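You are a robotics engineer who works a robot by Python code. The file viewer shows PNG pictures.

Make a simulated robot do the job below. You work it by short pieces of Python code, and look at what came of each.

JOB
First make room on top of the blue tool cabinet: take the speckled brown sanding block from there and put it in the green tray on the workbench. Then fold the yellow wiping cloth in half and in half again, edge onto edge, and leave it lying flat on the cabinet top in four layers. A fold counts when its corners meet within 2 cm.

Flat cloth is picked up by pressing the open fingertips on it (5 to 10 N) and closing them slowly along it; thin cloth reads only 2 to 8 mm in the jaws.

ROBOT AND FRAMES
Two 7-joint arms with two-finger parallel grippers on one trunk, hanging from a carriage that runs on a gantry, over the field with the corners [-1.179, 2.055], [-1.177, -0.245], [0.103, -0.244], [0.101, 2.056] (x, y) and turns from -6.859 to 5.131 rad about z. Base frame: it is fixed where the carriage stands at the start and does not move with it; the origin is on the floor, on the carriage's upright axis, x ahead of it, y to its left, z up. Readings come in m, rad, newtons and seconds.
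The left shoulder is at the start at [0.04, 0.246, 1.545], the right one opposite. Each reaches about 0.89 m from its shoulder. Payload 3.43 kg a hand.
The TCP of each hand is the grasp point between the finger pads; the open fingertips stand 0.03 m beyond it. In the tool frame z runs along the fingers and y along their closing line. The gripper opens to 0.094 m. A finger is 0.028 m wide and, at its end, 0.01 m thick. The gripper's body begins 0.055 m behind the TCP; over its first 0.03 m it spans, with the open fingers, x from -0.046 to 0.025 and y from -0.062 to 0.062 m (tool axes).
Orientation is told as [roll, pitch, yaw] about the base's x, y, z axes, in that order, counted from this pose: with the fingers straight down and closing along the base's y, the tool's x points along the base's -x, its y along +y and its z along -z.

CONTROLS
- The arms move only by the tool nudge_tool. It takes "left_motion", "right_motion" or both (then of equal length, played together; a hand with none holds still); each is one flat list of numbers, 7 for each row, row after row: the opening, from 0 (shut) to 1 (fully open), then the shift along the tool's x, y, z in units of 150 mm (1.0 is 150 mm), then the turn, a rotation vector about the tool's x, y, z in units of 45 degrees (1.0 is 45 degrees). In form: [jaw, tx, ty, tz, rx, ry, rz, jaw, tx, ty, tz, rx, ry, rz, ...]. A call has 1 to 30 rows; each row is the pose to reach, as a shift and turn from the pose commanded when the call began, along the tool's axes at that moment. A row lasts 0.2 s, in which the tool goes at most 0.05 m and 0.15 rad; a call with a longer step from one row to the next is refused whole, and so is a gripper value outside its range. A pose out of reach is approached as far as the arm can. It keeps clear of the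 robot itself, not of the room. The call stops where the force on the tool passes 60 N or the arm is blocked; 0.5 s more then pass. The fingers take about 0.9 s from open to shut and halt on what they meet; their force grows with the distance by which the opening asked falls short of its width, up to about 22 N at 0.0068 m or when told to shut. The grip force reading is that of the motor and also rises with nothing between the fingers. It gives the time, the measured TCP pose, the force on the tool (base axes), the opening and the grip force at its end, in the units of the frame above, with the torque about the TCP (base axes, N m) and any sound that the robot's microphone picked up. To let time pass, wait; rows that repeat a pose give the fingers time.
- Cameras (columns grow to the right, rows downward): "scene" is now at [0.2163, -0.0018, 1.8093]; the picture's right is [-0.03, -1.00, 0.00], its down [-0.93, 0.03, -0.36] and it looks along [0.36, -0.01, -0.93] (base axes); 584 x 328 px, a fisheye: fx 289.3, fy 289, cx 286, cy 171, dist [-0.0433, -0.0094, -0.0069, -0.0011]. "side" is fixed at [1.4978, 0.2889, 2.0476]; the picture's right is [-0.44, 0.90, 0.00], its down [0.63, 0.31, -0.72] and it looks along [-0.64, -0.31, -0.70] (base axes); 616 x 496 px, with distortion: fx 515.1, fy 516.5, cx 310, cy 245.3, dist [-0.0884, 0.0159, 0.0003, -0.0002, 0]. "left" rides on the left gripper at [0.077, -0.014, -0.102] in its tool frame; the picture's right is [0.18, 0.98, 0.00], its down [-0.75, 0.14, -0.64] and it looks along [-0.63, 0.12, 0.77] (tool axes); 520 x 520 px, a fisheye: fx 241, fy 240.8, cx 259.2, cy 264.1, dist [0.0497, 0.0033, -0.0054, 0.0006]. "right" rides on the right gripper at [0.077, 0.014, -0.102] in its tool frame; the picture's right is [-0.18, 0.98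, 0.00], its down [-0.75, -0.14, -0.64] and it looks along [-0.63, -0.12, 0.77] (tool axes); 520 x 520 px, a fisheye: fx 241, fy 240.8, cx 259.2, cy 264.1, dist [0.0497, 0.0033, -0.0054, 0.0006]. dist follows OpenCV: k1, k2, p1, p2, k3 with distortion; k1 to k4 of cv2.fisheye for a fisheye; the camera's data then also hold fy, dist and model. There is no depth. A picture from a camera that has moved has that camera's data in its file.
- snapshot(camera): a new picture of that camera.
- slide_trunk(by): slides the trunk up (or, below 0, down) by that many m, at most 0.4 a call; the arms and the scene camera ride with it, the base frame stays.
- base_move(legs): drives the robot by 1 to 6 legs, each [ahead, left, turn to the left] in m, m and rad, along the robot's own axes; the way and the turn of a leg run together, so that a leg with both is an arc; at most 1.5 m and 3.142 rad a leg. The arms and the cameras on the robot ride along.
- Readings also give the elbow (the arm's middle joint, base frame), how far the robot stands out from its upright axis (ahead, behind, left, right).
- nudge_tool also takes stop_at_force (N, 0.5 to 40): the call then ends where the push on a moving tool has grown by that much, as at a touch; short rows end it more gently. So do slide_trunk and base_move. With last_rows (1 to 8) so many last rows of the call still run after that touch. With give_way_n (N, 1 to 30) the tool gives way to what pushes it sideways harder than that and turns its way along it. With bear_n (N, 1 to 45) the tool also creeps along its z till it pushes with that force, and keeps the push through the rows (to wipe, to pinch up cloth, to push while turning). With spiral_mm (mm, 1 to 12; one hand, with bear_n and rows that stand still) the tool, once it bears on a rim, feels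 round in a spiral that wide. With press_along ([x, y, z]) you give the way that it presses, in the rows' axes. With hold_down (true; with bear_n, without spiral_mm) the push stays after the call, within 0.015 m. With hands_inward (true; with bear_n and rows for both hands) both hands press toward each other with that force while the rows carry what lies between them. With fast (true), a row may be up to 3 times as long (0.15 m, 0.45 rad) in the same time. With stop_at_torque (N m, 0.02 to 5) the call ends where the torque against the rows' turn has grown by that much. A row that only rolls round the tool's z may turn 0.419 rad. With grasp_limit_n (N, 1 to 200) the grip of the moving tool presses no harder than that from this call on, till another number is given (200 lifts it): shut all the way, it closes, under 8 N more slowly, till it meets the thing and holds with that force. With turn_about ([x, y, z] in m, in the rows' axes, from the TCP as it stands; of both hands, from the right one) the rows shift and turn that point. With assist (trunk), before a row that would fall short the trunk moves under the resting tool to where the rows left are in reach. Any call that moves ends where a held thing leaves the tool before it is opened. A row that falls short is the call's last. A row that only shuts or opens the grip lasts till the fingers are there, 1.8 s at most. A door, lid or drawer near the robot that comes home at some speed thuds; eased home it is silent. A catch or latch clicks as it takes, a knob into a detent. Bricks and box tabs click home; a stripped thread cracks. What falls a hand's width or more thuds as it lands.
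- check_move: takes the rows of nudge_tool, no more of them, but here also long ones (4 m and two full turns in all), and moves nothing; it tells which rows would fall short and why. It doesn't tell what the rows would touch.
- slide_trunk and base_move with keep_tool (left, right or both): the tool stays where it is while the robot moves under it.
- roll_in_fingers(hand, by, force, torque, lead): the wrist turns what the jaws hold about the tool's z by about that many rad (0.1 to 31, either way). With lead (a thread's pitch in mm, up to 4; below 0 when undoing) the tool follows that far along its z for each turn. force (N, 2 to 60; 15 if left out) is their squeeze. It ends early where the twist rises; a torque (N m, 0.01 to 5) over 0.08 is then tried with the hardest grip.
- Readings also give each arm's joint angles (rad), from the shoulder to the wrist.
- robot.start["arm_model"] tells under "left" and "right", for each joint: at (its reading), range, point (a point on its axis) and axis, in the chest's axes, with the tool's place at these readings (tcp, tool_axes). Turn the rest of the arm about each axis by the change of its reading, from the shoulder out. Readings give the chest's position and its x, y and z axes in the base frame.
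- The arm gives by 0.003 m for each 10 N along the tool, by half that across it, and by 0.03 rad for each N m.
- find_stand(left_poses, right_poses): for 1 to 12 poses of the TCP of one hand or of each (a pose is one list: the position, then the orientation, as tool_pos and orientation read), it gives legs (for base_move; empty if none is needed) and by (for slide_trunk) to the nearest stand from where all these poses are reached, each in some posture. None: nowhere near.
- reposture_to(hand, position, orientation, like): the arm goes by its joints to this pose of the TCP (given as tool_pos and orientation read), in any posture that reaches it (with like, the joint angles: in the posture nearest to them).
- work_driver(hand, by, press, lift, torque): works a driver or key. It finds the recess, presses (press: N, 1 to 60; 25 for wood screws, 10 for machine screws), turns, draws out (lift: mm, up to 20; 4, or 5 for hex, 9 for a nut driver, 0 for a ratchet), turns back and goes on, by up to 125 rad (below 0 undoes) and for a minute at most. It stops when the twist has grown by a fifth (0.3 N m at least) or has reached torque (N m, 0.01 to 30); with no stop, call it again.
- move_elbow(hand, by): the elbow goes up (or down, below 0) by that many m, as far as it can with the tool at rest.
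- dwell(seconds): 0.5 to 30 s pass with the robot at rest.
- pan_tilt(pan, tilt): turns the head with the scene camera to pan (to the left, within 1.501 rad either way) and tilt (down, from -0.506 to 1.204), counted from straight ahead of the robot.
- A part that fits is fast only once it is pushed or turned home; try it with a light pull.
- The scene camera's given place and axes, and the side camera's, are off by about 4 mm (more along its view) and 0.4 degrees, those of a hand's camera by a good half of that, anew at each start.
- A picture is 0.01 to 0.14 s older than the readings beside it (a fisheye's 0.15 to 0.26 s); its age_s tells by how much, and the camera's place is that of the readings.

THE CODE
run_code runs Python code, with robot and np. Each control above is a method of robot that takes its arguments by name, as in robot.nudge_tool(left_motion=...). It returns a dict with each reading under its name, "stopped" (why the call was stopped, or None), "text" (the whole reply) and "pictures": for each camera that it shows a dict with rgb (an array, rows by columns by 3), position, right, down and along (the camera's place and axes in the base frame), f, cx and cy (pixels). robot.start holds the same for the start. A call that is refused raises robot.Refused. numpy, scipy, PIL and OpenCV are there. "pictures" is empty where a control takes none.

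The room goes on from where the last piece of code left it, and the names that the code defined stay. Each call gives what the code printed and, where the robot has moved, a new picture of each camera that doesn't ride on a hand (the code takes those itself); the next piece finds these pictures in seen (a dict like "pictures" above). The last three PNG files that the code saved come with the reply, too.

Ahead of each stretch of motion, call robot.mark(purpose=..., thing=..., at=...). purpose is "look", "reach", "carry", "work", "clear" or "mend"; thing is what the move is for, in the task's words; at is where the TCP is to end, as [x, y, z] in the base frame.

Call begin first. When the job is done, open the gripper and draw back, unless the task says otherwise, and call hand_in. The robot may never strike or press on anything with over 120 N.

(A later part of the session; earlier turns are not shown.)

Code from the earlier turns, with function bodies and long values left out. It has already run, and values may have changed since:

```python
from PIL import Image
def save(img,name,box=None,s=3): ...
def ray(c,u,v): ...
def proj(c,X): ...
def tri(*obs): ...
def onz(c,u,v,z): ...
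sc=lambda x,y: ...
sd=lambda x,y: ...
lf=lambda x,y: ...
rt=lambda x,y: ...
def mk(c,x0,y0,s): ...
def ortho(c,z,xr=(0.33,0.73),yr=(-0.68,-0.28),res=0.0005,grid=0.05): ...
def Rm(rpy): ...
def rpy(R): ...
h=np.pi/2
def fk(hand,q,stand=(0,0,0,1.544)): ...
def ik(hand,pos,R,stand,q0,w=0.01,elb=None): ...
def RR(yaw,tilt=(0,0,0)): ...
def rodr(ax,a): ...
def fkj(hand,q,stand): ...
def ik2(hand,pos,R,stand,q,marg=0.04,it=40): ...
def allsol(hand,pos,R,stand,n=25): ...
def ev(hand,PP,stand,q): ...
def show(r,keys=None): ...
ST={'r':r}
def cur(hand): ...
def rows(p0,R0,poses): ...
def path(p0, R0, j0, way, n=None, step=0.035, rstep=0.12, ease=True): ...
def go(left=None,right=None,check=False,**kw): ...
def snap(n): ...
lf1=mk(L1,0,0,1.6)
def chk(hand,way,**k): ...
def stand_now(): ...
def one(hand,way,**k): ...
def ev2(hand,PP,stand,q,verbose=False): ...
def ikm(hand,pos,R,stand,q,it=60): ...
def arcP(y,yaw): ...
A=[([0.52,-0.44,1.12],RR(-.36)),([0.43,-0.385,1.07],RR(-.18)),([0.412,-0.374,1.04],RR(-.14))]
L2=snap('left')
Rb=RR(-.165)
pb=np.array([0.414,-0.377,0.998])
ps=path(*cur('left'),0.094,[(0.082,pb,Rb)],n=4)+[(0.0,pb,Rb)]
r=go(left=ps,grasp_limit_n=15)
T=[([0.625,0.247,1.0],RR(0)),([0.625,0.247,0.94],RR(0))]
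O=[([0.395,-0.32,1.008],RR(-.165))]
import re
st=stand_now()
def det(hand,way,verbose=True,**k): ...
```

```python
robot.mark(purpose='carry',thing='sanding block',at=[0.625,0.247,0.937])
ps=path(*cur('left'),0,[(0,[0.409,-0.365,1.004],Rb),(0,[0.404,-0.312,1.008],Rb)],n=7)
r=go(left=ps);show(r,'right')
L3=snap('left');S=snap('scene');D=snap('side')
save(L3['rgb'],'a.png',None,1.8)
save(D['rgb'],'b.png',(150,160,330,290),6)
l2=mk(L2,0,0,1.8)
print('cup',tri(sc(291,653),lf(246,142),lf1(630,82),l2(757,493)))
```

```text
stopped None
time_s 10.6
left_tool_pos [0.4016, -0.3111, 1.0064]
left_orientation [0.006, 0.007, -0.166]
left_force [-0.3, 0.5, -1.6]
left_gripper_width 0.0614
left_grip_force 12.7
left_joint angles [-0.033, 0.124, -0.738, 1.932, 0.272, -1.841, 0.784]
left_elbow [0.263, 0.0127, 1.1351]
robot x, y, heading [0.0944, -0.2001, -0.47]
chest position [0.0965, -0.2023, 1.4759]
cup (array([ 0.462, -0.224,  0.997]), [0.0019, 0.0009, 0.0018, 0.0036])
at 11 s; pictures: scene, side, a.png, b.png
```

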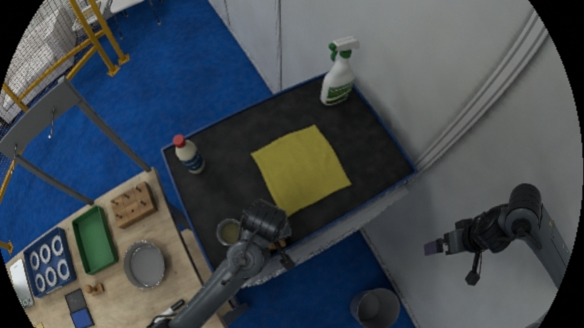

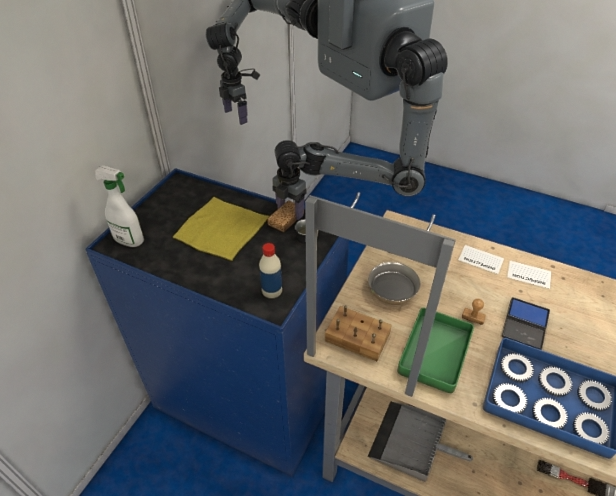

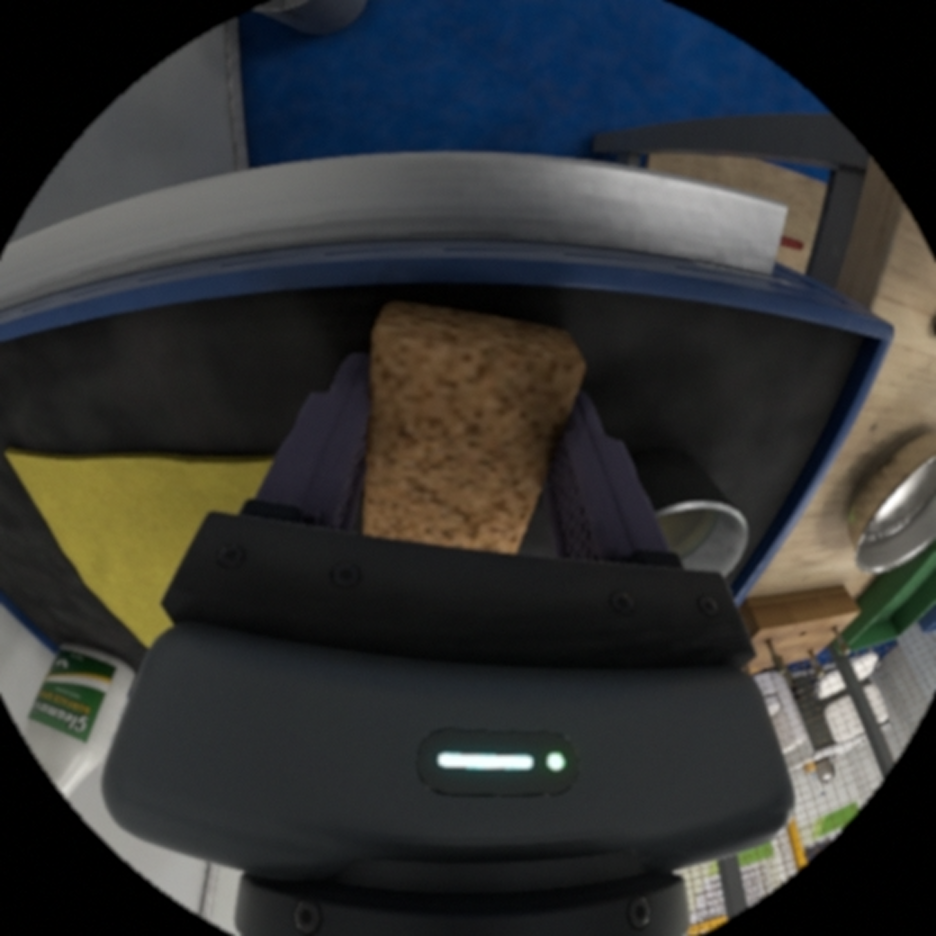

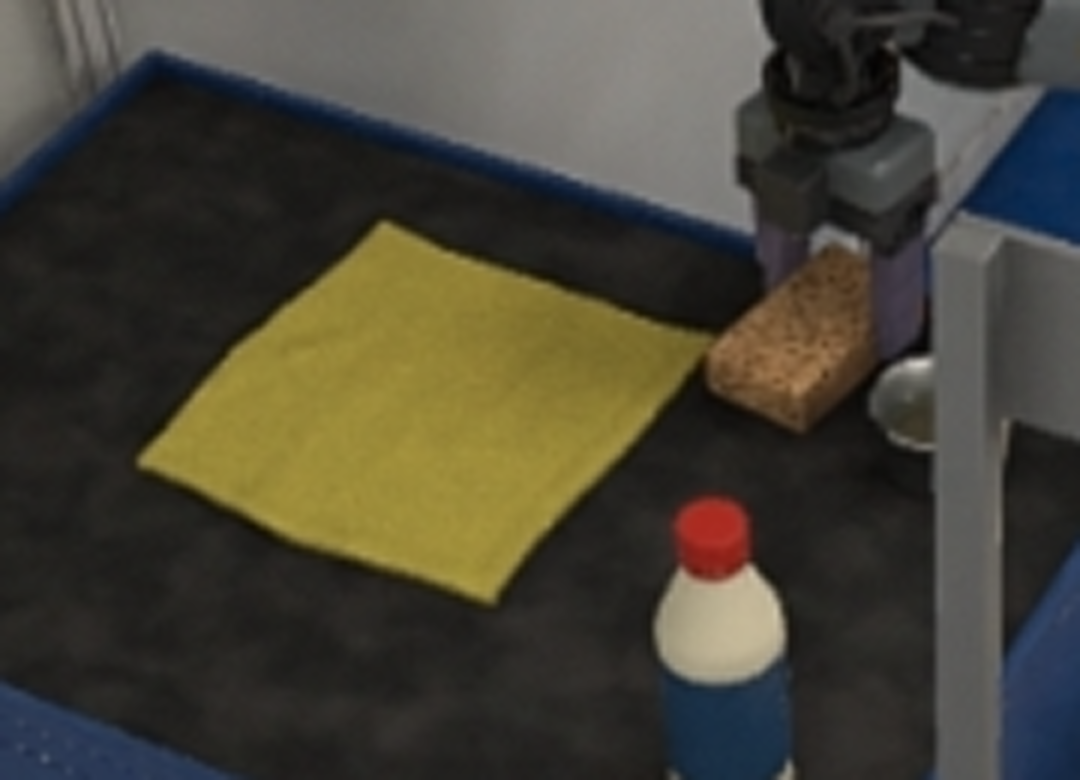

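```python
mid=[([0.425,-0.305,1.05],RR(-.15,(0,-.08,0))),([0.525,-0.2,1.06],RR(0,(0,-.3,0))),([0.605,-0.03,1.05],RR(0,(0,-.4,0))),([0.635,0.16,1.025],RR(0,(0,-.2,0))),([0.63,0.247,0.995],RR(0)),([0.63,0.247,0.958],RR(0))]
ps=det('left',mid,step=0.04)
if 'every' in go(left=ps,check=True):
    r=go(left=ps);show(r,'right')
    L4=snap('left');D=snap('side')
    save(L4['rgb'],'a.png',None,1.8);save(D['rgb'],'b.png',(340,240,540,420),5)
```

```text
22 every row is in reach
stopped None
time_s 15.5
left_tool_pos [0.6325, 0.2481, 0.958]
left_orientation [0.0, -0.003, -0.002]
left_force [-0.8, -0.6, -0.5]
left_gripper_width 0.0614
left_grip_force 13.2
left_joint angles [0.103, 0.175, 1.012, 1.45, 0.079, -1.651, -0.63]
left_elbow [0.3257, 0.0538, 1.1477]
robot x, y, heading [0.0944, -0.2002, -0.47]
chest position [0.0966, -0.2023, 1.4764]
at 16 s; pictures: scene, side, a.png, b.png
```

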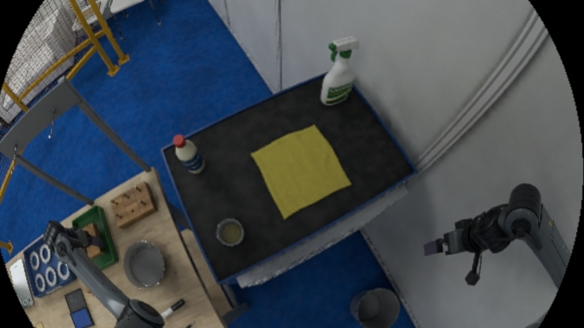

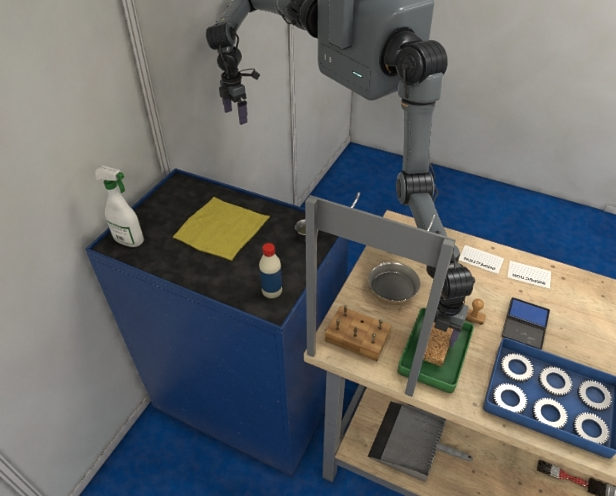

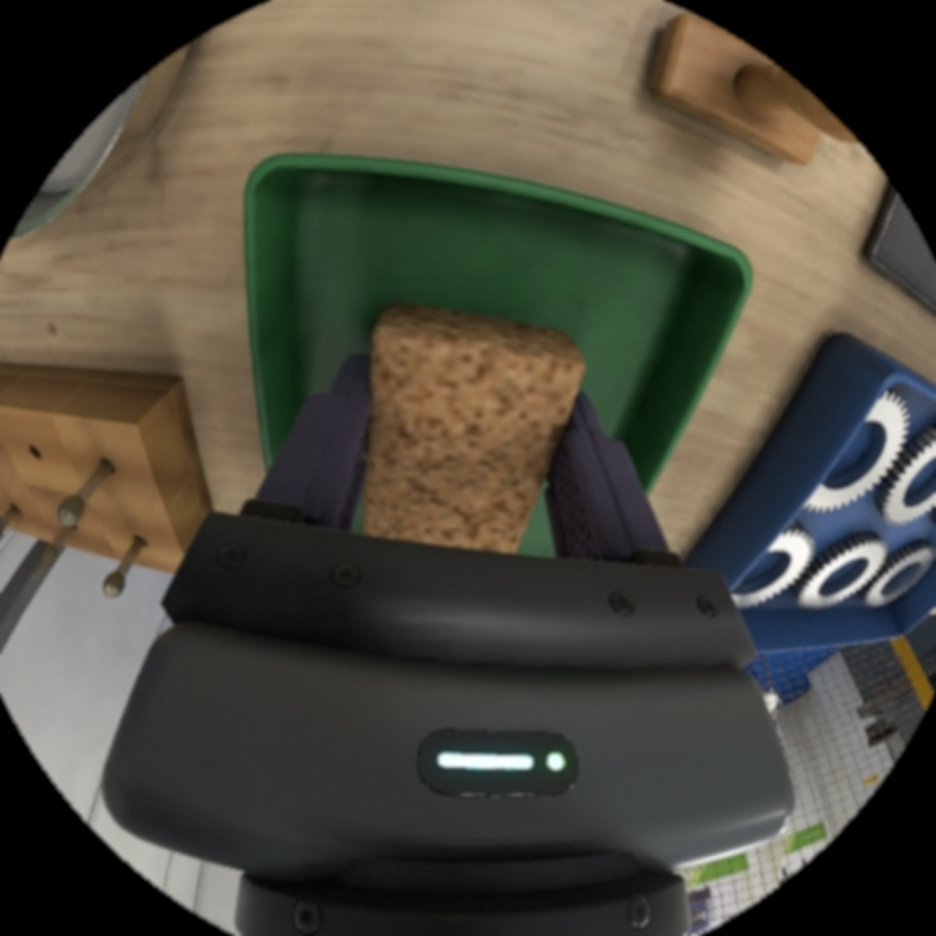

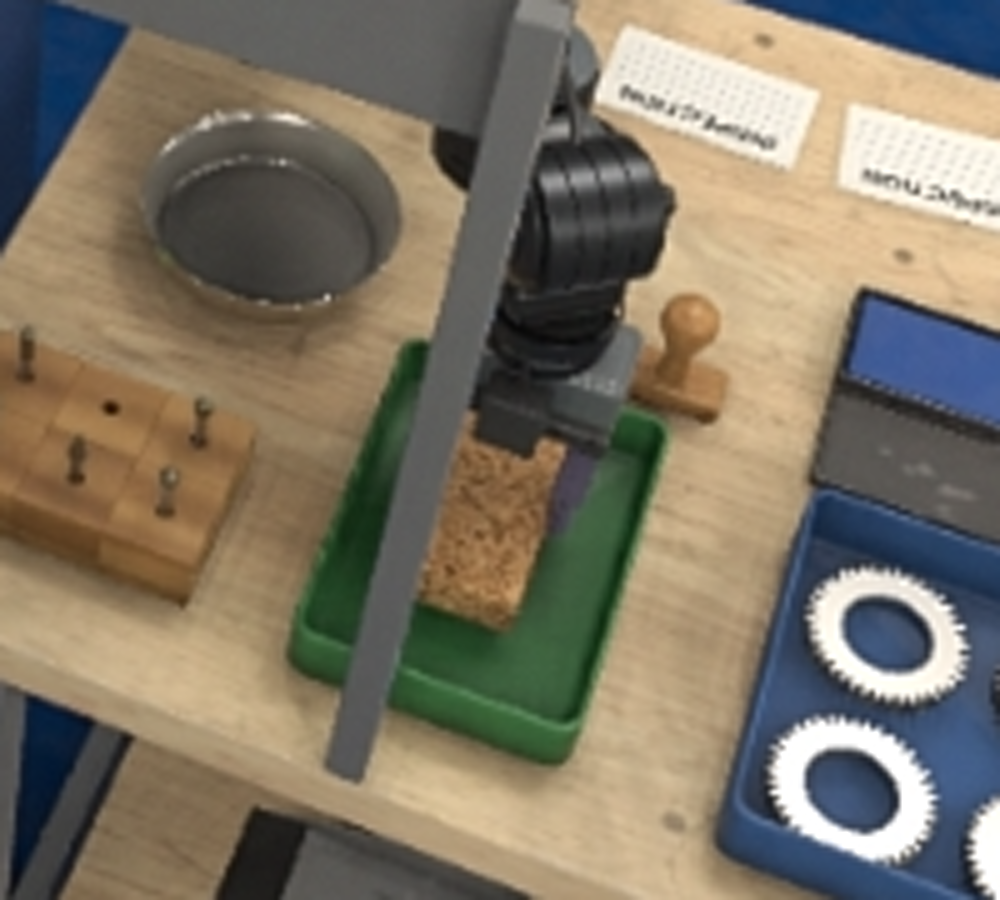

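```python
p,R=cur('left')
r=go(left=[(0,p+[0,0,-d],R) for d in (0.008,0.016,0.021,0.026,0.031)],stop_at_force=3);show(r,'right')
def avg(n,k=6):
    cs=[snap(n) for _ in range(k)];c=dict(cs[-1]);c['rgb']=np.mean([x['rgb'].astype(float) for x in cs],0).round().astype(np.uint8);return c
S1=avg('scene');D1=avg('side')
Image.fromarray(np.hstack([ortho(c_,0.964,(0.38,0.70),(-0.64,-0.32),0.0004,0.02) for c_ in (S1,D1)])).save('a.png')
```

```text
stopped stopped in row 4 (left hand): the force on the tool changed by as much as was asked; the commanded pose now lies on the row's line, as far along as the tool got
time_s 17.0
left_tool_pos [0.6334, 0.2473, 0.9422]
left_orientation [-0.002, -0.003, -0.002]
left_force [-0.4, -0.2, -0.6]
left_gripper_width 0.0614
left_grip_force 12.4
left_joint angles [0.105, 0.171, 1.016, 1.408, 0.075, -1.609, -0.632]
left_elbow [0.3241, 0.0539, 1.1478]
robot x, y, heading [0.0944, -0.2001, -0.47]
chest position [0.0966, -0.2023, 1.4762]
at 17 s; pictures: scene, side, a.png
```

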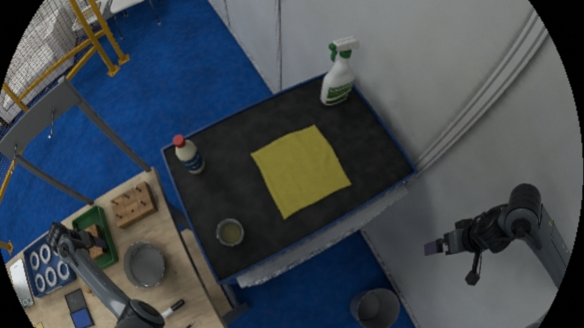

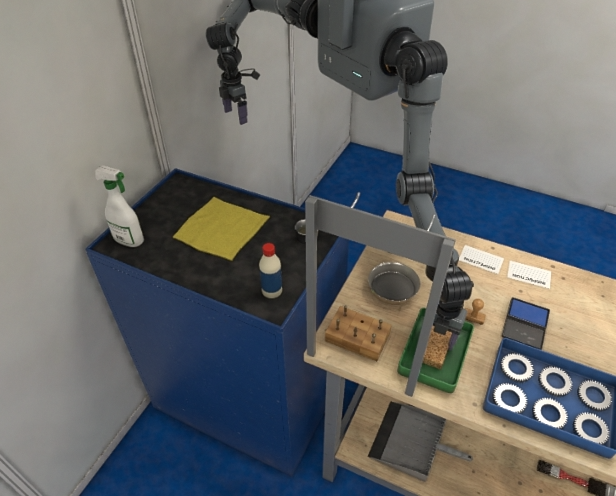

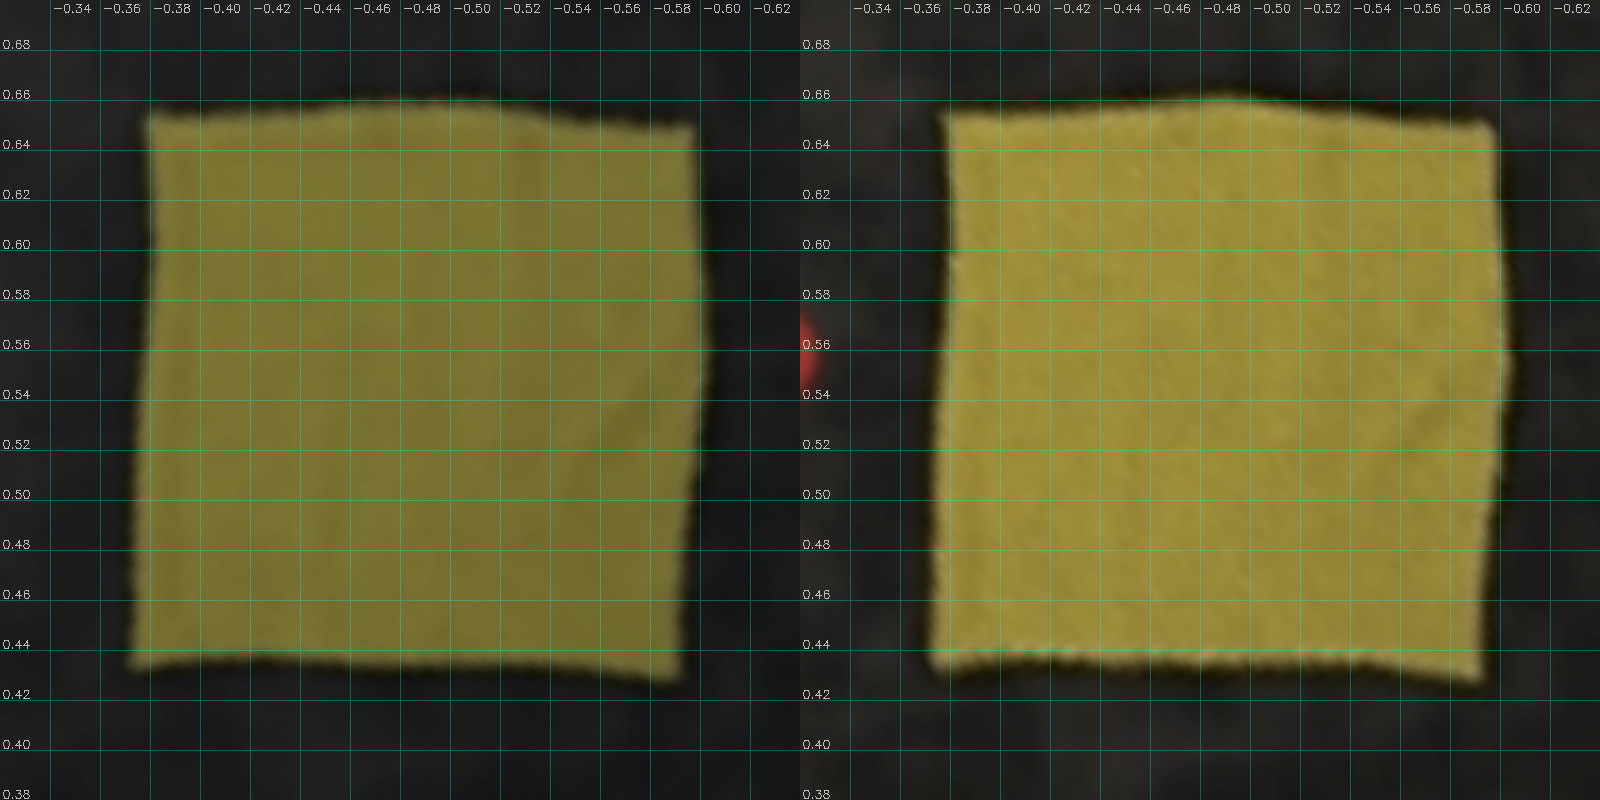

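```python
robot.mark(purpose='clear',thing='sanding block',at=[0.632,0.247,1.0])
p,R=cur('left');p1=p+[0,0,-0.002]
ps=[(0.0614,p1,R),(0.08,p1,R),(0.08,p1,R),(0.08,p1+[0,0,0.012],R),(0.08,p1+[0,0,0.035],R),(0.08,p1+[-.002,-.004,0.06],R)]
r=go(left=ps,grasp_limit_n=200);show(r,'right')
L5=snap('left');save(L5['rgb'],'a.png',None,1.5)
st=stand_now()
way=[(0.07,[0.625,0.16,1.035],RR(0,(0,-.2,0))),(0.06,[0.595,-0.03,1.06],RR(-.3,(0,-.4,0))),(0.05,[0.545,-0.2,1.07],RR(-.8,(0,-.35,0))),(0.04,[0.57,-0.34,1.075],RR(-1.3,(0,-.15,0))),(0.04,[0.625,-0.398,1.07],RR(-h))]
psL=path(*cur('left'),0.08,way,step=0.04);print(len(psL),go(left=psL,check=True))
```

```text
stopped None
time_s 19.1
left_tool_pos [0.6294, 0.2428, 1.0013]
left_orientation [0.0, -0.003, -0.001]
left_force [0.0, -0.1, 0.8]
left_gripper_width 0.0804
left_grip_force 0.1
left_joint angles [0.093, 0.171, 1.0, 1.583, 0.077, -1.775, -0.616]
left_elbow [0.3265, 0.0526, 1.1471]
robot x, y, heading [0.0944, -0.2002, -0.47]
chest position [0.0965, -0.2023, 1.4763]
23 left hand would fall short: row 16, 17, 18, 19, 20, 21, 22, 23 (row 16: the arm would meet the robot's body; short by 0.03 m and 0.105 rad; another posture of the arm reaches the last pose; with assist the robot looks for a place from which the rows are in reach)
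at 19 s; pictures: scene, side, a.png
```

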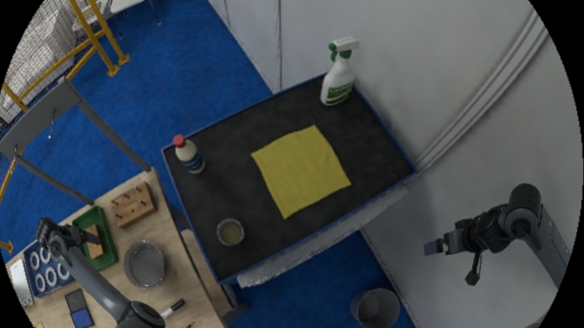

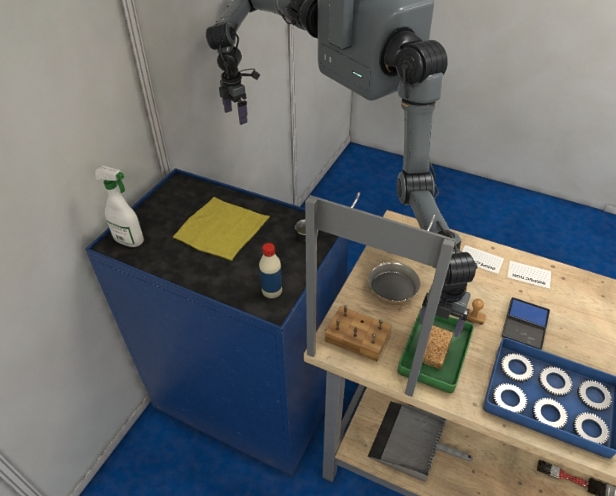

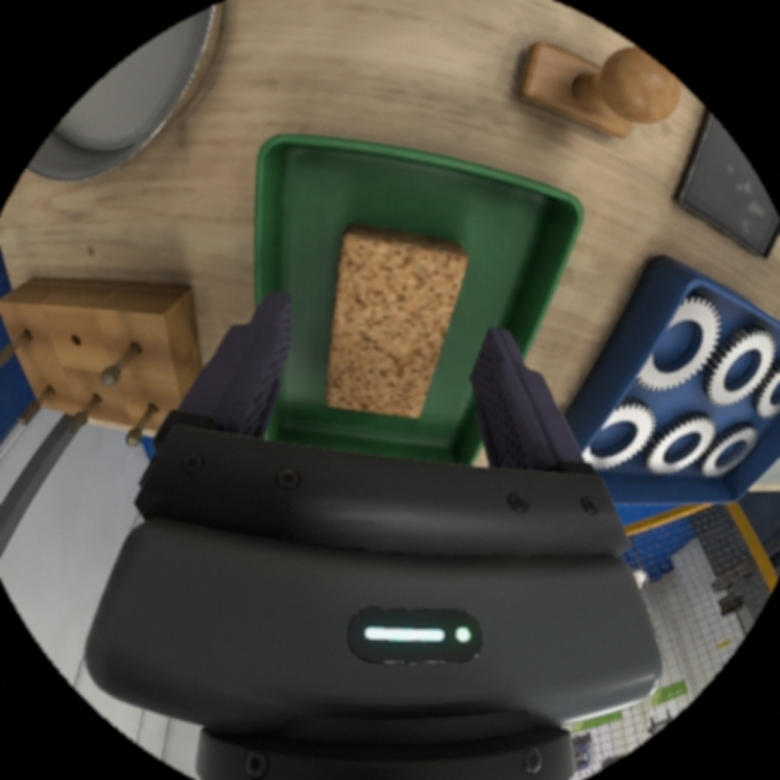

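```python
import itertools
res=[]
for t1,t2,x1,x2,tx in itertools.product((-.4,-.2),(-.35,-.2),(0.6,0.66),(0.545,0.57),(0,.15,-.15)):
    way=[(0.07,[0.63+(x1-.6)/3,0.16,1.035],RR(0,(0,t1/2,0))),(0.06,[x1,-0.03,1.06],RR(-.3,(tx,t1,0))),(0.05,[x2,-0.2,1.06],RR(-.8,(tx,t2,0))),(0.04,[0.585,-0.33,1.06],RR(-1.3,(tx/2,t2/2,0))),(0.04,[0.629,-0.398,1.06],RR(-h))]
    ps=path(*cur('left'),0.08,way,step=0.04);t=go(left=ps,check=True)
    print(t1,t2,x1,x2,tx,len(ps),t[:110]);res.append((t,ps))
```

```text
-0.4 -0.35 0.6 0.545 0 23 left hand would fall short: row 17, 18, 19, 20, 21, 22, 23 (row 17: the arm would meet the robot's body; short
-0.4 -0.35 0.6 0.545 0.15 23 left hand would fall short: row 15, 16, 17, 18, 19, 20, 21, 22, 23 (row 15: the arm would meet the robot's bod
-0.4 -0.35 0.6 0.545 -0.15 23 every row is in reach
-0.4 -0.35 0.6 0.57 0 23 left hand would fall short: row 17, 18, 19, 20, 21, 22, 23 (row 17: the arm would meet the robot's body; short
-0.4 -0.35 0.6 0.57 0.15 23 left hand would fall short: row 15, 16, 17, 18, 19, 20, 21, 22, 23 (row 15: the arm would meet the robot's bod
-0.4 -0.35 0.6 0.57 -0.15 23 every row is in reach
-0.4 -0.35 0.66 0.545 0 24 left hand would fall short: row 17, 18, 19, 20, 21, 22, 23, 24 (row 17: the arm would meet the robot's body; s
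-0.4 -0.35 0.66 0.545 0.15 24 left hand would fall short: row 16, 17, 18, 19, 20, 21, 22, 23, 24 (row 16: the arm would meet the robot's bod
-0.4 -0.35 0.66 0.545 -0.15 24 every row is in reach
-0.4 -0.35 0.66 0.57 0 23 left hand would fall short: row 17, 18, 19, 20, 21, 22, 23 (row 17: the arm would meet the robot's body; short
-0.4 -0.35 0.66 0.57 0.15 23 left hand would fall short: row 15, 16, 17, 18, 19, 20, 21, 22, 23 (row 15: the arm would meet the robot's bod
-0.4 -0.35 0.66 0.57 -0.15 23 every row is in reach
-0.4 -0.2 0.6 0.545 0 22 left hand would fall short: row 13, 14, 15, 16, 17, 18, 19, 20, 21, 22 (row 13: the arm would meet the robot's
-0.4 -0.2 0.6 0.545 0.15 23 left hand would fall short: row 13, 14, 15, 16, 17, 18, 19, 20, 21, 22, 23 (row 13: the arm would meet the rob
-0.4 -0.2 0.6 0.545 -0.15 22 every row is in reach
-0.4 -0.2 0.6 0.57 0 22 left hand would fall short: row 13, 14, 15, 16, 17, 18, 19, 20, 21, 22 (row 13: the arm would meet the robot's
-0.4 -0.2 0.6 0.57 0.15 23 left hand would fall short: row 13, 14, 15, 16, 17, 18, 19, 20, 21, 22, 23 (row 13: the arm would meet the rob
-0.4 -0.2 0.6 0.57 -0.15 22 every row is in reach
-0.4 -0.2 0.66 0.545 0 23 left hand would fall short: row 14, 15, 16, 17, 18, 19, 20, 21, 22, 23 (row 14: the arm would meet the robot's
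-0.4 -0.2 0.66 0.545 0.15 23 left hand would fall short: row 13, 14, 15, 16, 17, 18, 19, 20, 21, 22, 23 (row 13: the arm would meet the rob
-0.4 -0.2 0.66 0.545 -0.15 23 every row is in reach
-0.4 -0.2 0.66 0.57 0 23 left hand would fall short: row 14, 15, 16, 17, 18, 19, 20, 21, 22, 23 (row 14: the arm would meet the robot's
-0.4 -0.2 0.66 0.57 0.15 23 left hand would fall short: row 13, 14, 15, 16, 17, 18, 19, 20, 21, 22, 23 (row 13: the arm would meet the rob
-0.4 -0.2 0.66 0.57 -0.15 23 every row is in reach
-0.2 -0.35 0.6 0.545 0 23 left hand would fall short: row 7, 8, 9, 10, 11, 17, 18, 19, 20, 21, 22, 23 (row 7: the arm would meet the rob
-0.2 -0.35 0.6 0.545 0.15 23 left hand would fall short: row 6, 7, 8, 9, 10, 11, 12, 13, 14, 15, 16, 17, 18, 19, 20, 21, 22, 23 (row 6: the
-0.2 -0.35 0.6 0.545 -0.15 23 every row is in reach
-0.2 -0.35 0.6 0.57 0 23 left hand would fall short: row 7, 8, 9, 10, 17, 18, 19, 20, 21, 22, 23 (row 7: the arm would meet the robot's
-0.2 -0.35 0.6 0.57 0.15 23 left hand would fall short: row 6, 7, 8, 9, 10, 11, 12, 13, 14, 15, 16, 17, 18, 19, 20, 21, 22, 23 (row 6: the
-0.2 -0.35 0.6 0.57 -0.15 23 every row is in reach
-0.2 -0.35 0.66 0.545 0 24 left hand would fall short: row 8, 9, 17, 18, 19, 20, 21, 22, 23, 24 (row 8: the arm would meet the robot's bo
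-0.2 -0.35 0.66 0.545 0.15 24 left hand would fall short: row 7, 8, 9, 10, 11, 12, 13, 14, 15, 16, 17, 18, 19, 20, 21, 22, 23, 24 (row 7: th
-0.2 -0.35 0.66 0.545 -0.15 24 every row is in reach
-0.2 -0.35 0.66 0.57 0 23 left hand would fall short: row 8, 9, 17, 18, 19, 20, 21, 22, 23 (row 8: the arm would meet the robot's body; 
-0.2 -0.35 0.66 0.57 0.15 23 left hand would fall short: row 7, 8, 9, 10, 11, 12, 13, 14, 15, 16, 17, 18, 19, 20, 21, 22, 23 (row 7: the ar
-0.2 -0.35 0.66 0.57 -0.15 23 every row is in reach
-0.2 -0.2 0.6 0.545 0 22 left hand would fall short: row 7, 8, 9, 10, 11, 12, 13, 14, 15, 16, 17, 18, 19, 20, 21, 22 (row 7: the arm wo
-0.2 -0.2 0.6 0.545 0.15 22 left hand would fall short: row 6, 7, 8, 9, 10, 11, 12, 13, 14, 15, 16, 17, 18, 19, 20, 21, 22 (row 6: the arm
-0.2 -0.2 0.6 0.545 -0.15 22 every row is in reach
-0.2 -0.2 0.6 0.57 0 22 left hand would fall short: row 7, 8, 9, 10, 11, 12, 13, 14, 15, 16, 17, 18, 19, 20, 21, 22 (row 7: the arm wo
-0.2 -0.2 0.6 0.57 0.15 22 left hand would fall short: row 6, 7, 8, 9, 10, 11, 12, 13, 14, 15, 16, 17, 18, 19, 20, 21, 22 (row 6: the arm
-0.2 -0.2 0.6 0.57 -0.15 22 every row is in reach
-0.2 -0.2 0.66 0.545 0 23 left hand would fall short: row 8, 9, 10, 11, 12, 13, 14, 15, 16, 17, 18, 19, 20, 21, 22, 23 (row 8: the arm w
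-0.2 -0.2 0.66 0.545 0.15 23 left hand would fall short: row 7, 8, 9, 10, 11, 12, 13, 14, 15, 16, 17, 18, 19, 20, 21, 22, 23 (row 7: the ar
-0.2 -0.2 0.66 0.545 -0.15 23 every row is in reach
-0.2 -0.2 0.66 0.57 0 23 left hand would fall short: row 8, 9, 10, 11, 12, 13, 14, 15, 16, 17, 18, 19, 20, 21, 22, 23 (row 8: the arm w
-0.2 -0.2 0.66 0.57 0.15 23 left hand would fall short: row 7, 8, 9, 10, 11, 12, 13, 14, 15, 16, 17, 18, 19, 20, 21, 22, 23 (row 7: the ar
-0.2 -0.2 0.66 0.57 -0.15 23 every row is in reach
at 19 s; pictures: scene, side
```

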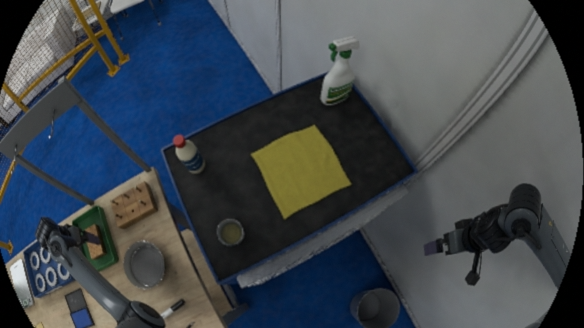

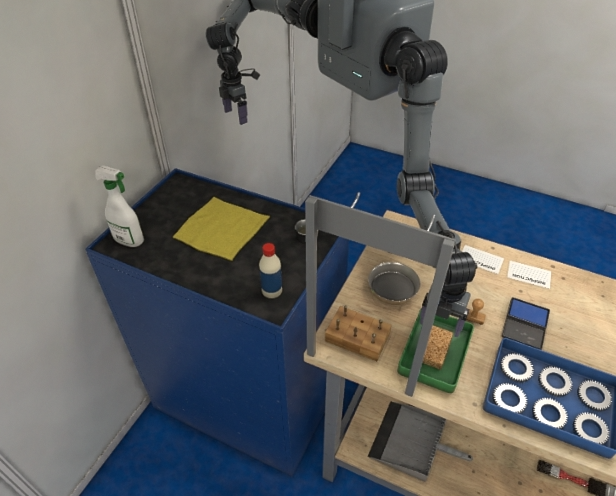

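```python
robot.mark(purpose='reach',thing='yellow wiping cloth, far left corner',at=[0.631,-0.398,0.992])
r=go(left=res[2][1]);show(r)
st=stand_now();qr=np.array(r['right_joint angles'])
for tgt in ([0.5,-0.58,1.12],[0.6,-0.58,1.09]):
  qt,e,m,pts=ikm('right',np.array(tgt),RR(h),st,[.57,.06,-.12,1.2,.4,-1.8,-2.1]);print(tgt,qt.round(2),e)
  for u in np.linspace(0,1,11):
    p,R,pts,J=fkj('right',qr+(qt-qr)*u,st)
    print('  %.1f'%u,'tcp',p,'z',R[:,2],'cam',p+R@[.077,.014,-.102],'elb',pts[3],'wr',pts[5])
L6=snap('left');save(L6['rgb'],'a.png',None,1.8)
```

```text
stopped None
time_s 25.6
left_tool_pos [0.6297, -0.3962, 1.063]
left_orientation [-0.003, -0.005, -1.567]
left_force [0.7, 0.5, -0.1]
left_gripper_width 0.0404
left_grip_force 0.0
left_joint angles [0.518, -0.138, -0.394, 1.272, 0.354, -1.815, -1.033]
left_elbow [0.3868, -0.1378, 1.1984]
right_tool_pos [0.1434, -0.6627, 1.129]
right_orientation [0.001, 0.0, -0.47]
right_force [0.4, -0.4, -1.0]
right_gripper_width 0.0942
right_grip_force 0.1
right_joint angles [-0.578, 1.44, 0.309, 2.403, -1.468, -0.276, 2.334]
right_elbow [-0.1282, -0.7428, 1.4296]
robot x, y, heading [0.0944, -0.2002, -0.47]
chest position [0.0966, -0.2024, 1.4762]
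[0.5, -0.58, 1.12] [ 0.4  -0.07 -0.17  1.63  0.   -2.   -1.86] 0.010060301208649512
  0.0 tcp [ 0.143 -0.664  1.129] z [-0.    -0.001 -1.   ] cam [ 0.081 -0.616  1.231] elb [-0.127 -0.743  1.431] wr [ 0.143 -0.663  1.319]
  0.1 tcp [ 0.205 -0.69   1.121] z [ 0.244 -0.074 -0.967] cam [ 0.112 -0.65   1.2  ] elb [-0.139 -0.726  1.386] wr [ 0.159 -0.676  1.305]
  0.2 tcp [ 0.258 -0.722  1.122] z [ 0.414 -0.187 -0.891] cam [ 0.148 -0.686  1.177] elb [-0.14  -0.706  1.338] wr [ 0.179 -0.686  1.291]
  0.3 tcp [ 0.298 -0.755  1.124] z [ 0.497 -0.317 -0.808] cam [ 0.181 -0.72   1.165] elb [-0.128 -0.685  1.292] wr [ 0.203 -0.694  1.278]
  0.4 tcp [ 0.328 -0.781  1.123] z [ 0.499 -0.433 -0.751] cam [ 0.21  -0.747  1.161] elb [-0.104 -0.661  1.25 ] wr [ 0.233 -0.698  1.266]
  0.5 tcp [ 0.352 -0.794  1.116] z [ 0.442 -0.508 -0.739] cam [ 0.237 -0.761  1.162] elb [-0.07  -0.636  1.213] wr [ 0.268 -0.697  1.256]
  0.6 tcp [ 0.376 -0.79   1.104] z [ 0.355 -0.525 -0.774] cam [ 0.268 -0.763  1.168] elb [-0.028 -0.609  1.185] wr [ 0.309 -0.69   1.251]
  0.7 tcp [ 0.404 -0.766  1.093] z [ 0.262 -0.474 -0.841] cam [ 0.308 -0.753  1.177] elb [ 0.021 -0.581  1.166] wr [ 0.354 -0.676  1.252]
  0.8 tcp [ 0.436 -0.721  1.087] z [ 0.177 -0.36  -0.916] cam [ 0.359 -0.735  1.189] elb [ 0.073 -0.551  1.159] wr [ 0.403 -0.653  1.261]
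  0.9 tcp [ 0.472 -0.658  1.095] z [ 0.101 -0.197 -0.975] cam [ 0.421 -0.705  1.203] elb [ 0.126 -0.519  1.162] wr [ 0.452 -0.621  1.28 ]
  1.0 tcp [ 0.505 -0.581  1.119] z [ 0.027 -0.008 -1.   ] cam [ 0.488 -0.658  1.221] elb [ 0.176 -0.485  1.177] wr [ 0.5   -0.58   1.309]
[0.6, -0.58, 1.09] [ 0.68 -0.13 -0.28  1.09  0.36 -1.79 -2.08] 2.7194799110210365e-16
  0.0 tcp [ 0.143 -0.664  1.129] z [-0.    -0.001 -1.   ] cam [ 0.081 -0.616  1.231] elb [-0.127 -0.743  1.431] wr [ 0.143 -0.663  1.319]
  0.1 tcp [ 0.217 -0.704  1.121] z [ 0.271 -0.068 -0.96 ] cam [ 0.123 -0.662  1.197] elb [-0.138 -0.726  1.383] wr [ 0.166 -0.691  1.303]
  0.2 tcp [ 0.277 -0.754  1.121] z [ 0.452 -0.192 -0.871] cam [ 0.166 -0.713  1.171] elb [-0.133 -0.708  1.333] wr [ 0.191 -0.718  1.286]
  0.3 tcp [ 0.32  -0.803  1.118] z [ 0.526 -0.332 -0.783] cam [ 0.203 -0.761  1.152] elb [-0.113 -0.688  1.285] wr [ 0.22  -0.74   1.267]
  0.4 tcp [ 0.353 -0.84   1.108] z [ 0.509 -0.449 -0.734] cam [ 0.236 -0.796  1.139] elb [-0.079 -0.667  1.243] wr [ 0.256 -0.755  1.247]
  0.5 tcp [ 0.383 -0.857  1.088] z [ 0.436 -0.512 -0.74 ] cam [ 0.269 -0.815  1.13 ] elb [-0.032 -0.644  1.209] wr [ 0.301 -0.76   1.229]
  0.6 tcp [ 0.419 -0.848  1.065] z [ 0.34  -0.505 -0.793] cam [ 0.311 -0.815  1.126] elb [ 0.023 -0.62   1.188] wr [ 0.355 -0.753  1.216]
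  0.7 tcp [ 0.463 -0.813  1.047] z [ 0.246 -0.431 -0.868] cam [ 0.366 -0.8    1.13 ] elb [ 0.083 -0.594  1.179] wr [ 0.416 -0.731  1.212]
  0.8 tcp [ 0.512 -0.753  1.042] z [ 0.161 -0.305 -0.938] cam [ 0.434 -0.77   1.143] elb [ 0.145 -0.565  1.185] wr [ 0.481 -0.695  1.22 ]
  0.9 tcp [ 0.56  -0.673  1.056] z [ 0.081 -0.153 -0.985] cam [ 0.51  -0.723  1.163] elb [ 0.203 -0.533  1.204] wr [ 0.545 -0.644  1.243]
  1.0 tcp [ 0.6  -0.58  1.09] z [ 0.  0. -1.] cam [ 0.586 -0.657  1.192] elb [ 0.254 -0.498  1.235] wr [ 0.6  -0.58  1.28]
at 26 s; pictures: scene, side, a.png
```

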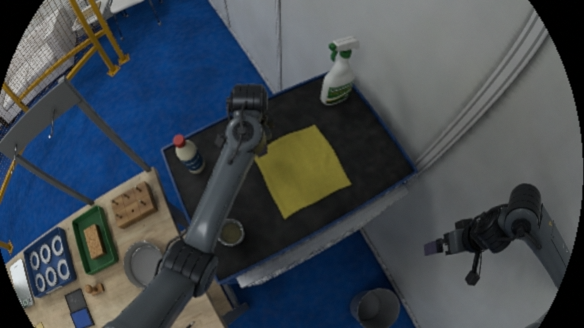

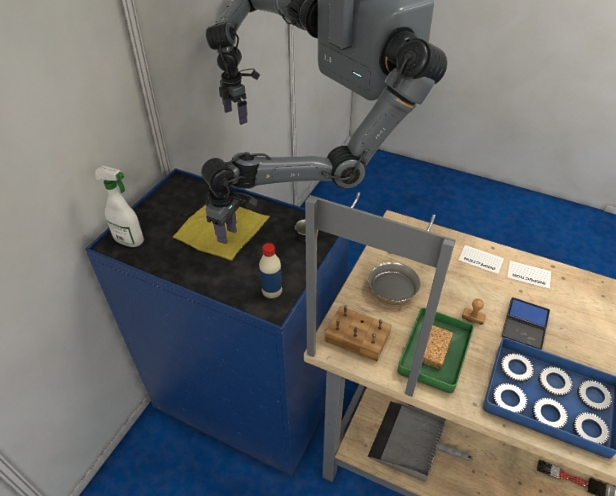

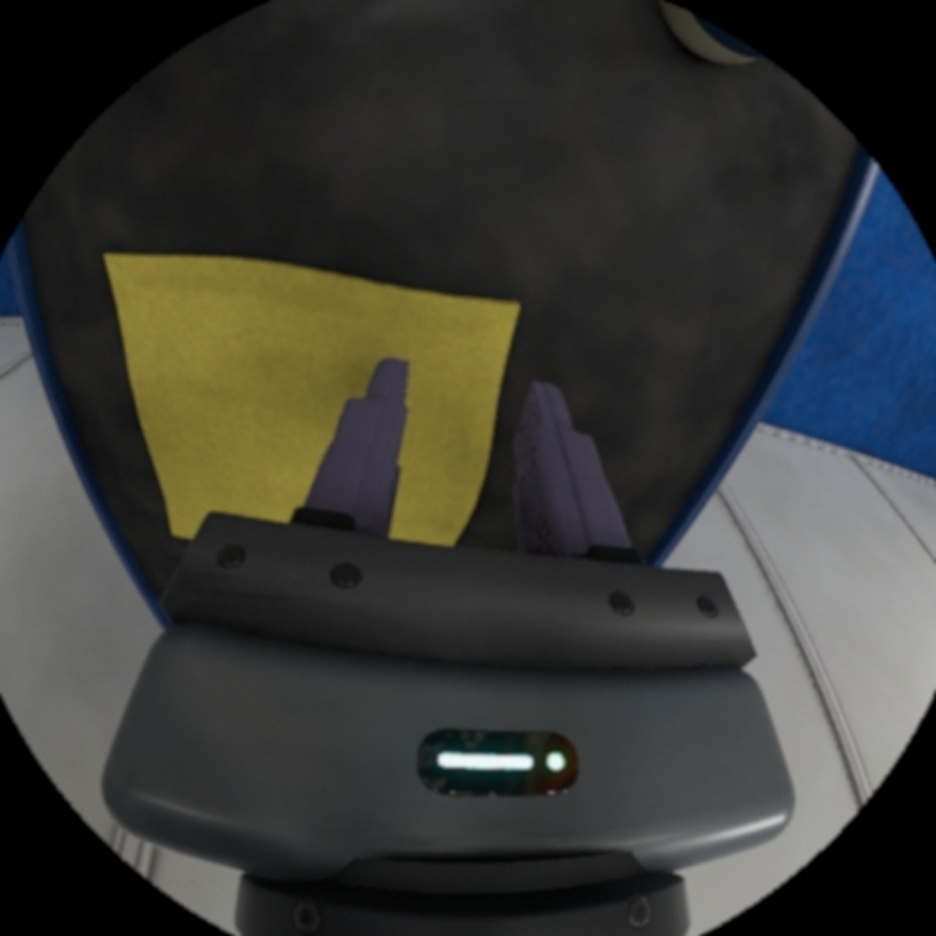

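```python
HP=np.array([[0,.06,.03],[0,-.06,.03],[.09,.014,-.102],[.03,.065,-.06],[.03,-.065,-.06],[-.05,.065,-.06],[-.05,-.065,-.06],[-.05,.06,-.12],[-.05,-.06,-.12]])
def sweep(hand,qa,qb,st,n=15):
    ymin=9;zmin=9;dl=9
    for u in np.linspace(0,1,n):
        p,R,pts,J=fkj(hand,qa+(qb-qa)*u,st);X=p+HP@R.T
        ymin=min(ymin,X[:,1].min(),pts[4:,1].min()-.06);zmin=min(zmin,X[:,2].min())
    return ymin,zmin
out=[]
for tgt in ([0.42,-0.55,1.09],[0.45,-0.53,1.09],[0.4,-0.5,1.09],[0.5,-0.55,1.09]):
  for tl in (0,-.25,-.45):
    for yaw in (h,1.0):
      R=RR(yaw,(0,tl,0))
      for seed in ([.2,.0,0,1.8,0,-1.8,-1.9],[.1,.3,-.3,1.9,.8,-1.8,-2.4],[0,.1,.4,1.9,-.9,-1.6,-1.2],[0.3,.7,-.5,1.9,-1.2,-1,-.5]):
        q,e,pts=ik2('right',np.array(tgt),R,st,seed,0.06)
        if e<1e-3 and q[1]+0.08+0.35*min(q[0],.9)>0.02:
            out.append((sweep('right',qr,q,st),tgt,tl,round(yaw,2),q.round(2)))
out.sort(key=lambda x:-x[0][0])
for o in out[:40]: print(np.round(o[0],3),*o[1:])
```

```text
[-0.745  1.033] [0.4, -0.5, 1.09] -0.45 1.57 [-0.11  0.1  -0.49  2.18  0.88 -1.6  -2.41]
[-0.745  1.036] [0.4, -0.5, 1.09] -0.45 1.0 [-0.06  0.14 -0.56  2.17  1.07 -1.62 -1.94]
[-0.747  1.037] [0.4, -0.5, 1.09] -0.25 1.57 [ 0.08  0.25 -0.62  2.1   0.82 -1.85 -2.16]
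[-0.747  1.026] [0.4, -0.5, 1.09] -0.25 1.0 [-0.08  0.03 -0.33  2.13  0.18 -1.8  -1.3 ]
[-0.748  1.027] [0.4, -0.5, 1.09] -0.45 1.57 [ 0.6   0.71 -0.92  2.13 -1.41 -0.89  0.47]
[-0.748  1.034] [0.4, -0.5, 1.09] -0.45 1.0 [ 0.6   0.71 -0.91  2.13 -1.41 -0.89  1.04]
[-0.748  1.039] [0.4, -0.5, 1.09] -0.25 1.57 [ 1.14  0.69 -1.48  2.05 -1.36 -0.56  0.78]
[-0.748  1.035] [0.4, -0.5, 1.09] -0.25 1.0 [ 1.11  0.69 -1.45  2.05 -1.38 -0.57  1.35]
[-0.75   1.025] [0.4, -0.5, 1.09] 0 1.0 [ 1.45  0.54 -1.8   1.9  -1.32 -0.2   1.45]
[-0.751  1.028] [0.4, -0.5, 1.09] 0 1.57 [ 1.42  0.55 -1.77  1.9  -1.35 -0.21  0.87]
[-0.755  1.035] [0.42, -0.55, 1.09] -0.25 1.0 [ 1.05  0.76 -1.31  1.94 -1.37 -0.54  1.14]
[-0.756  1.038] [0.42, -0.55, 1.09] -0.25 1.57 [ 1.01  0.75 -1.27  1.93 -1.4  -0.55  0.56]
[-0.756  1.019] [0.42, -0.55, 1.09] 0 1.0 [ 1.44  0.6  -1.77  1.78 -1.32 -0.16  1.27]
[-0.757  1.027] [0.42, -0.55, 1.09] -0.45 1.57 [ 0.51  0.71 -0.71  2.03 -1.39 -0.84  0.25]
[-0.757  1.033] [0.42, -0.55, 1.09] -0.45 1.0 [ 0.49  0.69 -0.68  2.03 -1.41 -0.85  0.81]
[-0.759  1.021] [0.42, -0.55, 1.09] 0 1.57 [ 1.37  0.61 -1.67  1.77 -1.39 -0.21  0.68]
[-0.759  1.026] [0.45, -0.53, 1.09] -0.25 1.0 [ 1.1   0.65 -1.36  1.85 -1.37 -0.53  1.16]
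[-0.759  1.038] [0.4, -0.5, 1.09] -0.25 1.0 [ 0.13  0.3  -0.7   2.09  0.97 -1.87 -1.65]
[-0.759  1.03 ] [0.45, -0.53, 1.09] -0.25 1.57 [ 1.07  0.65 -1.32  1.85 -1.39 -0.54  0.58]
[-0.759  1.011] [0.45, -0.53, 1.09] 0 1.0 [ 1.46  0.5  -1.79  1.69 -1.31 -0.13  1.28]
[-0.76   1.022] [0.45, -0.53, 1.09] -0.45 1.57 [ 0.59  0.62 -0.79  1.95 -1.4  -0.87  0.28]
[-0.76   1.029] [0.45, -0.53, 1.09] -0.45 1.0 [ 0.58  0.62 -0.77  1.95 -1.41 -0.87  0.85]
[-0.762  1.013] [0.45, -0.53, 1.09] 0 1.57 [ 1.38  0.51 -1.68  1.67 -1.38 -0.19  0.68]
[-0.764  1.03 ] [0.45, -0.53, 1.09] -0.45 1.57 [ 0.02 -0.03 -0.37  2.01  0.85 -1.6  -2.52]
[-0.768  1.034] [0.42, -0.55, 1.09] -0.45 1.57 [-0.04 -0.03 -0.29  2.08  0.86 -1.63 -2.61]
[-0.773  1.013] [0.5, -0.55, 1.09] -0.25 1.0 [ 1.12  0.57 -1.33  1.64 -1.34 -0.49  1.02]
[-0.774  0.99 ] [0.5, -0.55, 1.09] 0 1.0 [ 1.41  0.41 -1.7   1.43 -1.36 -0.12  1.11]
[-0.774  1.024] [0.45, -0.53, 1.09] -0.25 1.0 [ 0.07 -0.02 -0.28  1.96  0.2  -1.79 -1.39]
[-0.774  1.018] [0.5, -0.55, 1.09] -0.25 1.57 [ 1.08  0.56 -1.26  1.63 -1.38 -0.53  0.43]
[-0.775  1.031] [0.42, -0.55, 1.09] -0.25 1.0 [ 0.01 -0.03 -0.19  2.04  0.19 -1.81 -1.46]
[-0.776  0.994] [0.5, -0.55, 1.09] 0 1.57 [ 1.38  0.42 -1.65  1.42 -1.39 -0.15  0.53]
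[-0.777  1.022] [0.5, -0.55, 1.09] -0.45 1.0 [ 0.62  0.51 -0.7   1.75 -1.38 -0.88  0.68]
[-0.778  1.014] [0.5, -0.55, 1.09] -0.45 1.57 [ 0.6   0.49 -0.66  1.74 -1.4  -0.91  0.09]
[-0.787  1.039] [0.42, -0.55, 1.09] -0.25 1.57 [ 0.11  0.17 -0.45  2.    0.81 -1.86 -2.34]
[-0.788  1.032] [0.45, -0.53, 1.09] -0.45 1.0 [ 0.06  0.   -0.43  1.99  1.06 -1.62 -2.08]
[-0.788  1.032] [0.45, -0.53, 1.09] -0.25 1.57 [ 0.18  0.14 -0.52  1.92  0.81 -1.84 -2.28]
[-0.792  1.036] [0.42, -0.55, 1.09] -0.45 1.0 [ 0.    0.02 -0.35  2.06  1.06 -1.65 -2.16]
[-0.8    1.016] [0.5, -0.55, 1.09] -0.25 1.57 [ 0.2  -0.11 -0.17  1.78 -0.01 -1.76 -1.85]
[-0.804  1.032] [0.45, -0.53, 1.09] -0.25 1.0 [ 0.23  0.18 -0.6   1.9   0.98 -1.87 -1.8 ]
[-0.805  1.039] [0.42, -0.55, 1.09] -0.25 1.0 [ 0.16  0.23 -0.54  1.99  0.99 -1.88 -1.85]
at 26 s; pictures: none, as the robot has not moved
```

```python
tgt=np.array([0.41,-0.515,1.10]);Rt_=RR(h,(0,-.3,0))
qt,e,pts=ik2('right',tgt,Rt_,st,[0.05,0.2,-0.55,2.1,0.75,-1.8,-2.2],0.06)
print(qt.round(2),e,sweep('right',qr,qt,st),pts[3])
if e<1e-3 and sweep('right',qr,qt,st)[0]>-0.775:
    robot.mark(purpose='reach',thing='yellow wiping cloth, far right corner',at=[0.627,-0.577,0.992])
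    r=robot.reposture_to(hand='right',position=tgt.tolist(),orientation=rpy(Rt_).tolist(),like=qt.tolist());ST['r']=r;show(r)
```

```text
[ 0.05  0.19 -0.52  2.11  0.76 -1.82 -2.2 ] 0.00015401071821097406 (np.float64(-0.7488763703918369), np.float64(1.044340759171226)) [ 0.038 -0.505  1.143]
stopped None
time_s 31.3
left_tool_pos [0.6296, -0.396, 1.0628]
left_orientation [-0.003, -0.005, -1.567]
left_force [-0.3, 0.7, 0.3]
left_gripper_width 0.0404
left_grip_force 0.0
left_joint angles [0.517, -0.138, -0.394, 1.272, 0.354, -1.813, -1.033]
left_elbow [0.3868, -0.1378, 1.1984]
right_tool_pos [0.4105, -0.5144, 1.1007]
right_orientation [-0.302, 0.005, 1.569]
right_force [0.5, -0.2, 0.9]
right_gripper_width 0.0942
right_grip_force 0.1
right_joint angles [0.031, 0.175, -0.494, 2.115, 0.688, -1.808, -2.169]
right_elbow [0.0343, -0.4948, 1.1422]
robot x, y, heading [0.0943, -0.2001, -0.47]
chest position [0.0966, -0.2024, 1.4768]
at 31 s; pictures: scene, side
```

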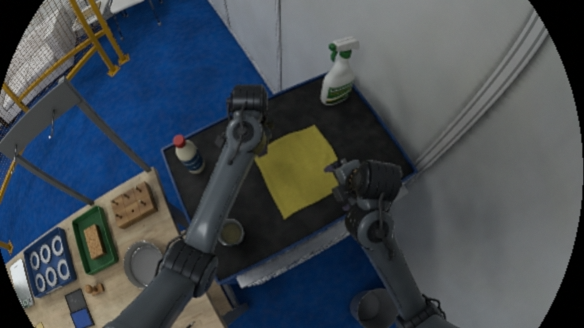

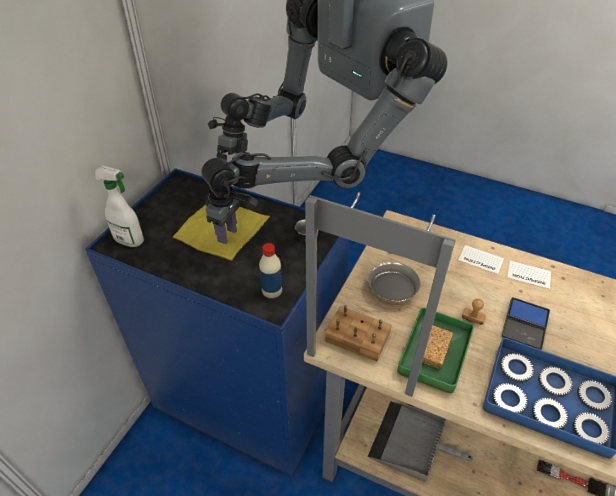

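```python
def arcW(y,yaw,tl,x0=0.63,x1=0.475): return [(0,[x0-.012,y,1.04],RR(yaw,(0,tl*.2,0))),(0,[x0-.07,y,1.07],RR(yaw,(0,tl*.55,0))),(0,[x1+.015,y,1.04],RR(yaw,(0,tl*.9,0))),(0,[x1,y,0.995],RR(yaw,(0,tl,0)))]
for tl in (-.2,-.4,-.6):
    a_=path(*cur('left'),.04,[(.04,[0.631,-0.398,1.02],RR(-h))],n=8)+path(np.array([0.631,-0.398,1.02]),RR(-h),.04,[(.04,[0.631,-0.398,0.988],RR(-h))],n=2)+path(np.array([0.631,-0.398,0.988]),RR(-h),0,arcW(-.398,-h,tl),n=14)
    b_=path(*cur('right'),.094,[(.05,[0.56,-0.57,1.07],RR(h,(0,-.1,0))),(.04,[0.627,-0.577,1.02],RR(h))],n=8)+path(np.array([0.627,-0.577,1.02]),RR(h),.04,[(.04,[0.627,-0.577,0.988],RR(h))],n=2)+path(np.array([0.627,-0.577,0.988]),RR(h),0,arcW(-.577,h,tl),n=14)
    print(tl,go(left=a_,right=b_,check=True))
R2=snap('right');save(R2['rgb'],'a.png',None,1.8)
```

```text
-0.2 every row is in reach
-0.4 every row is in reach
-0.6 every row is in reach
at 31 s; pictures: scene, side, a.png
```

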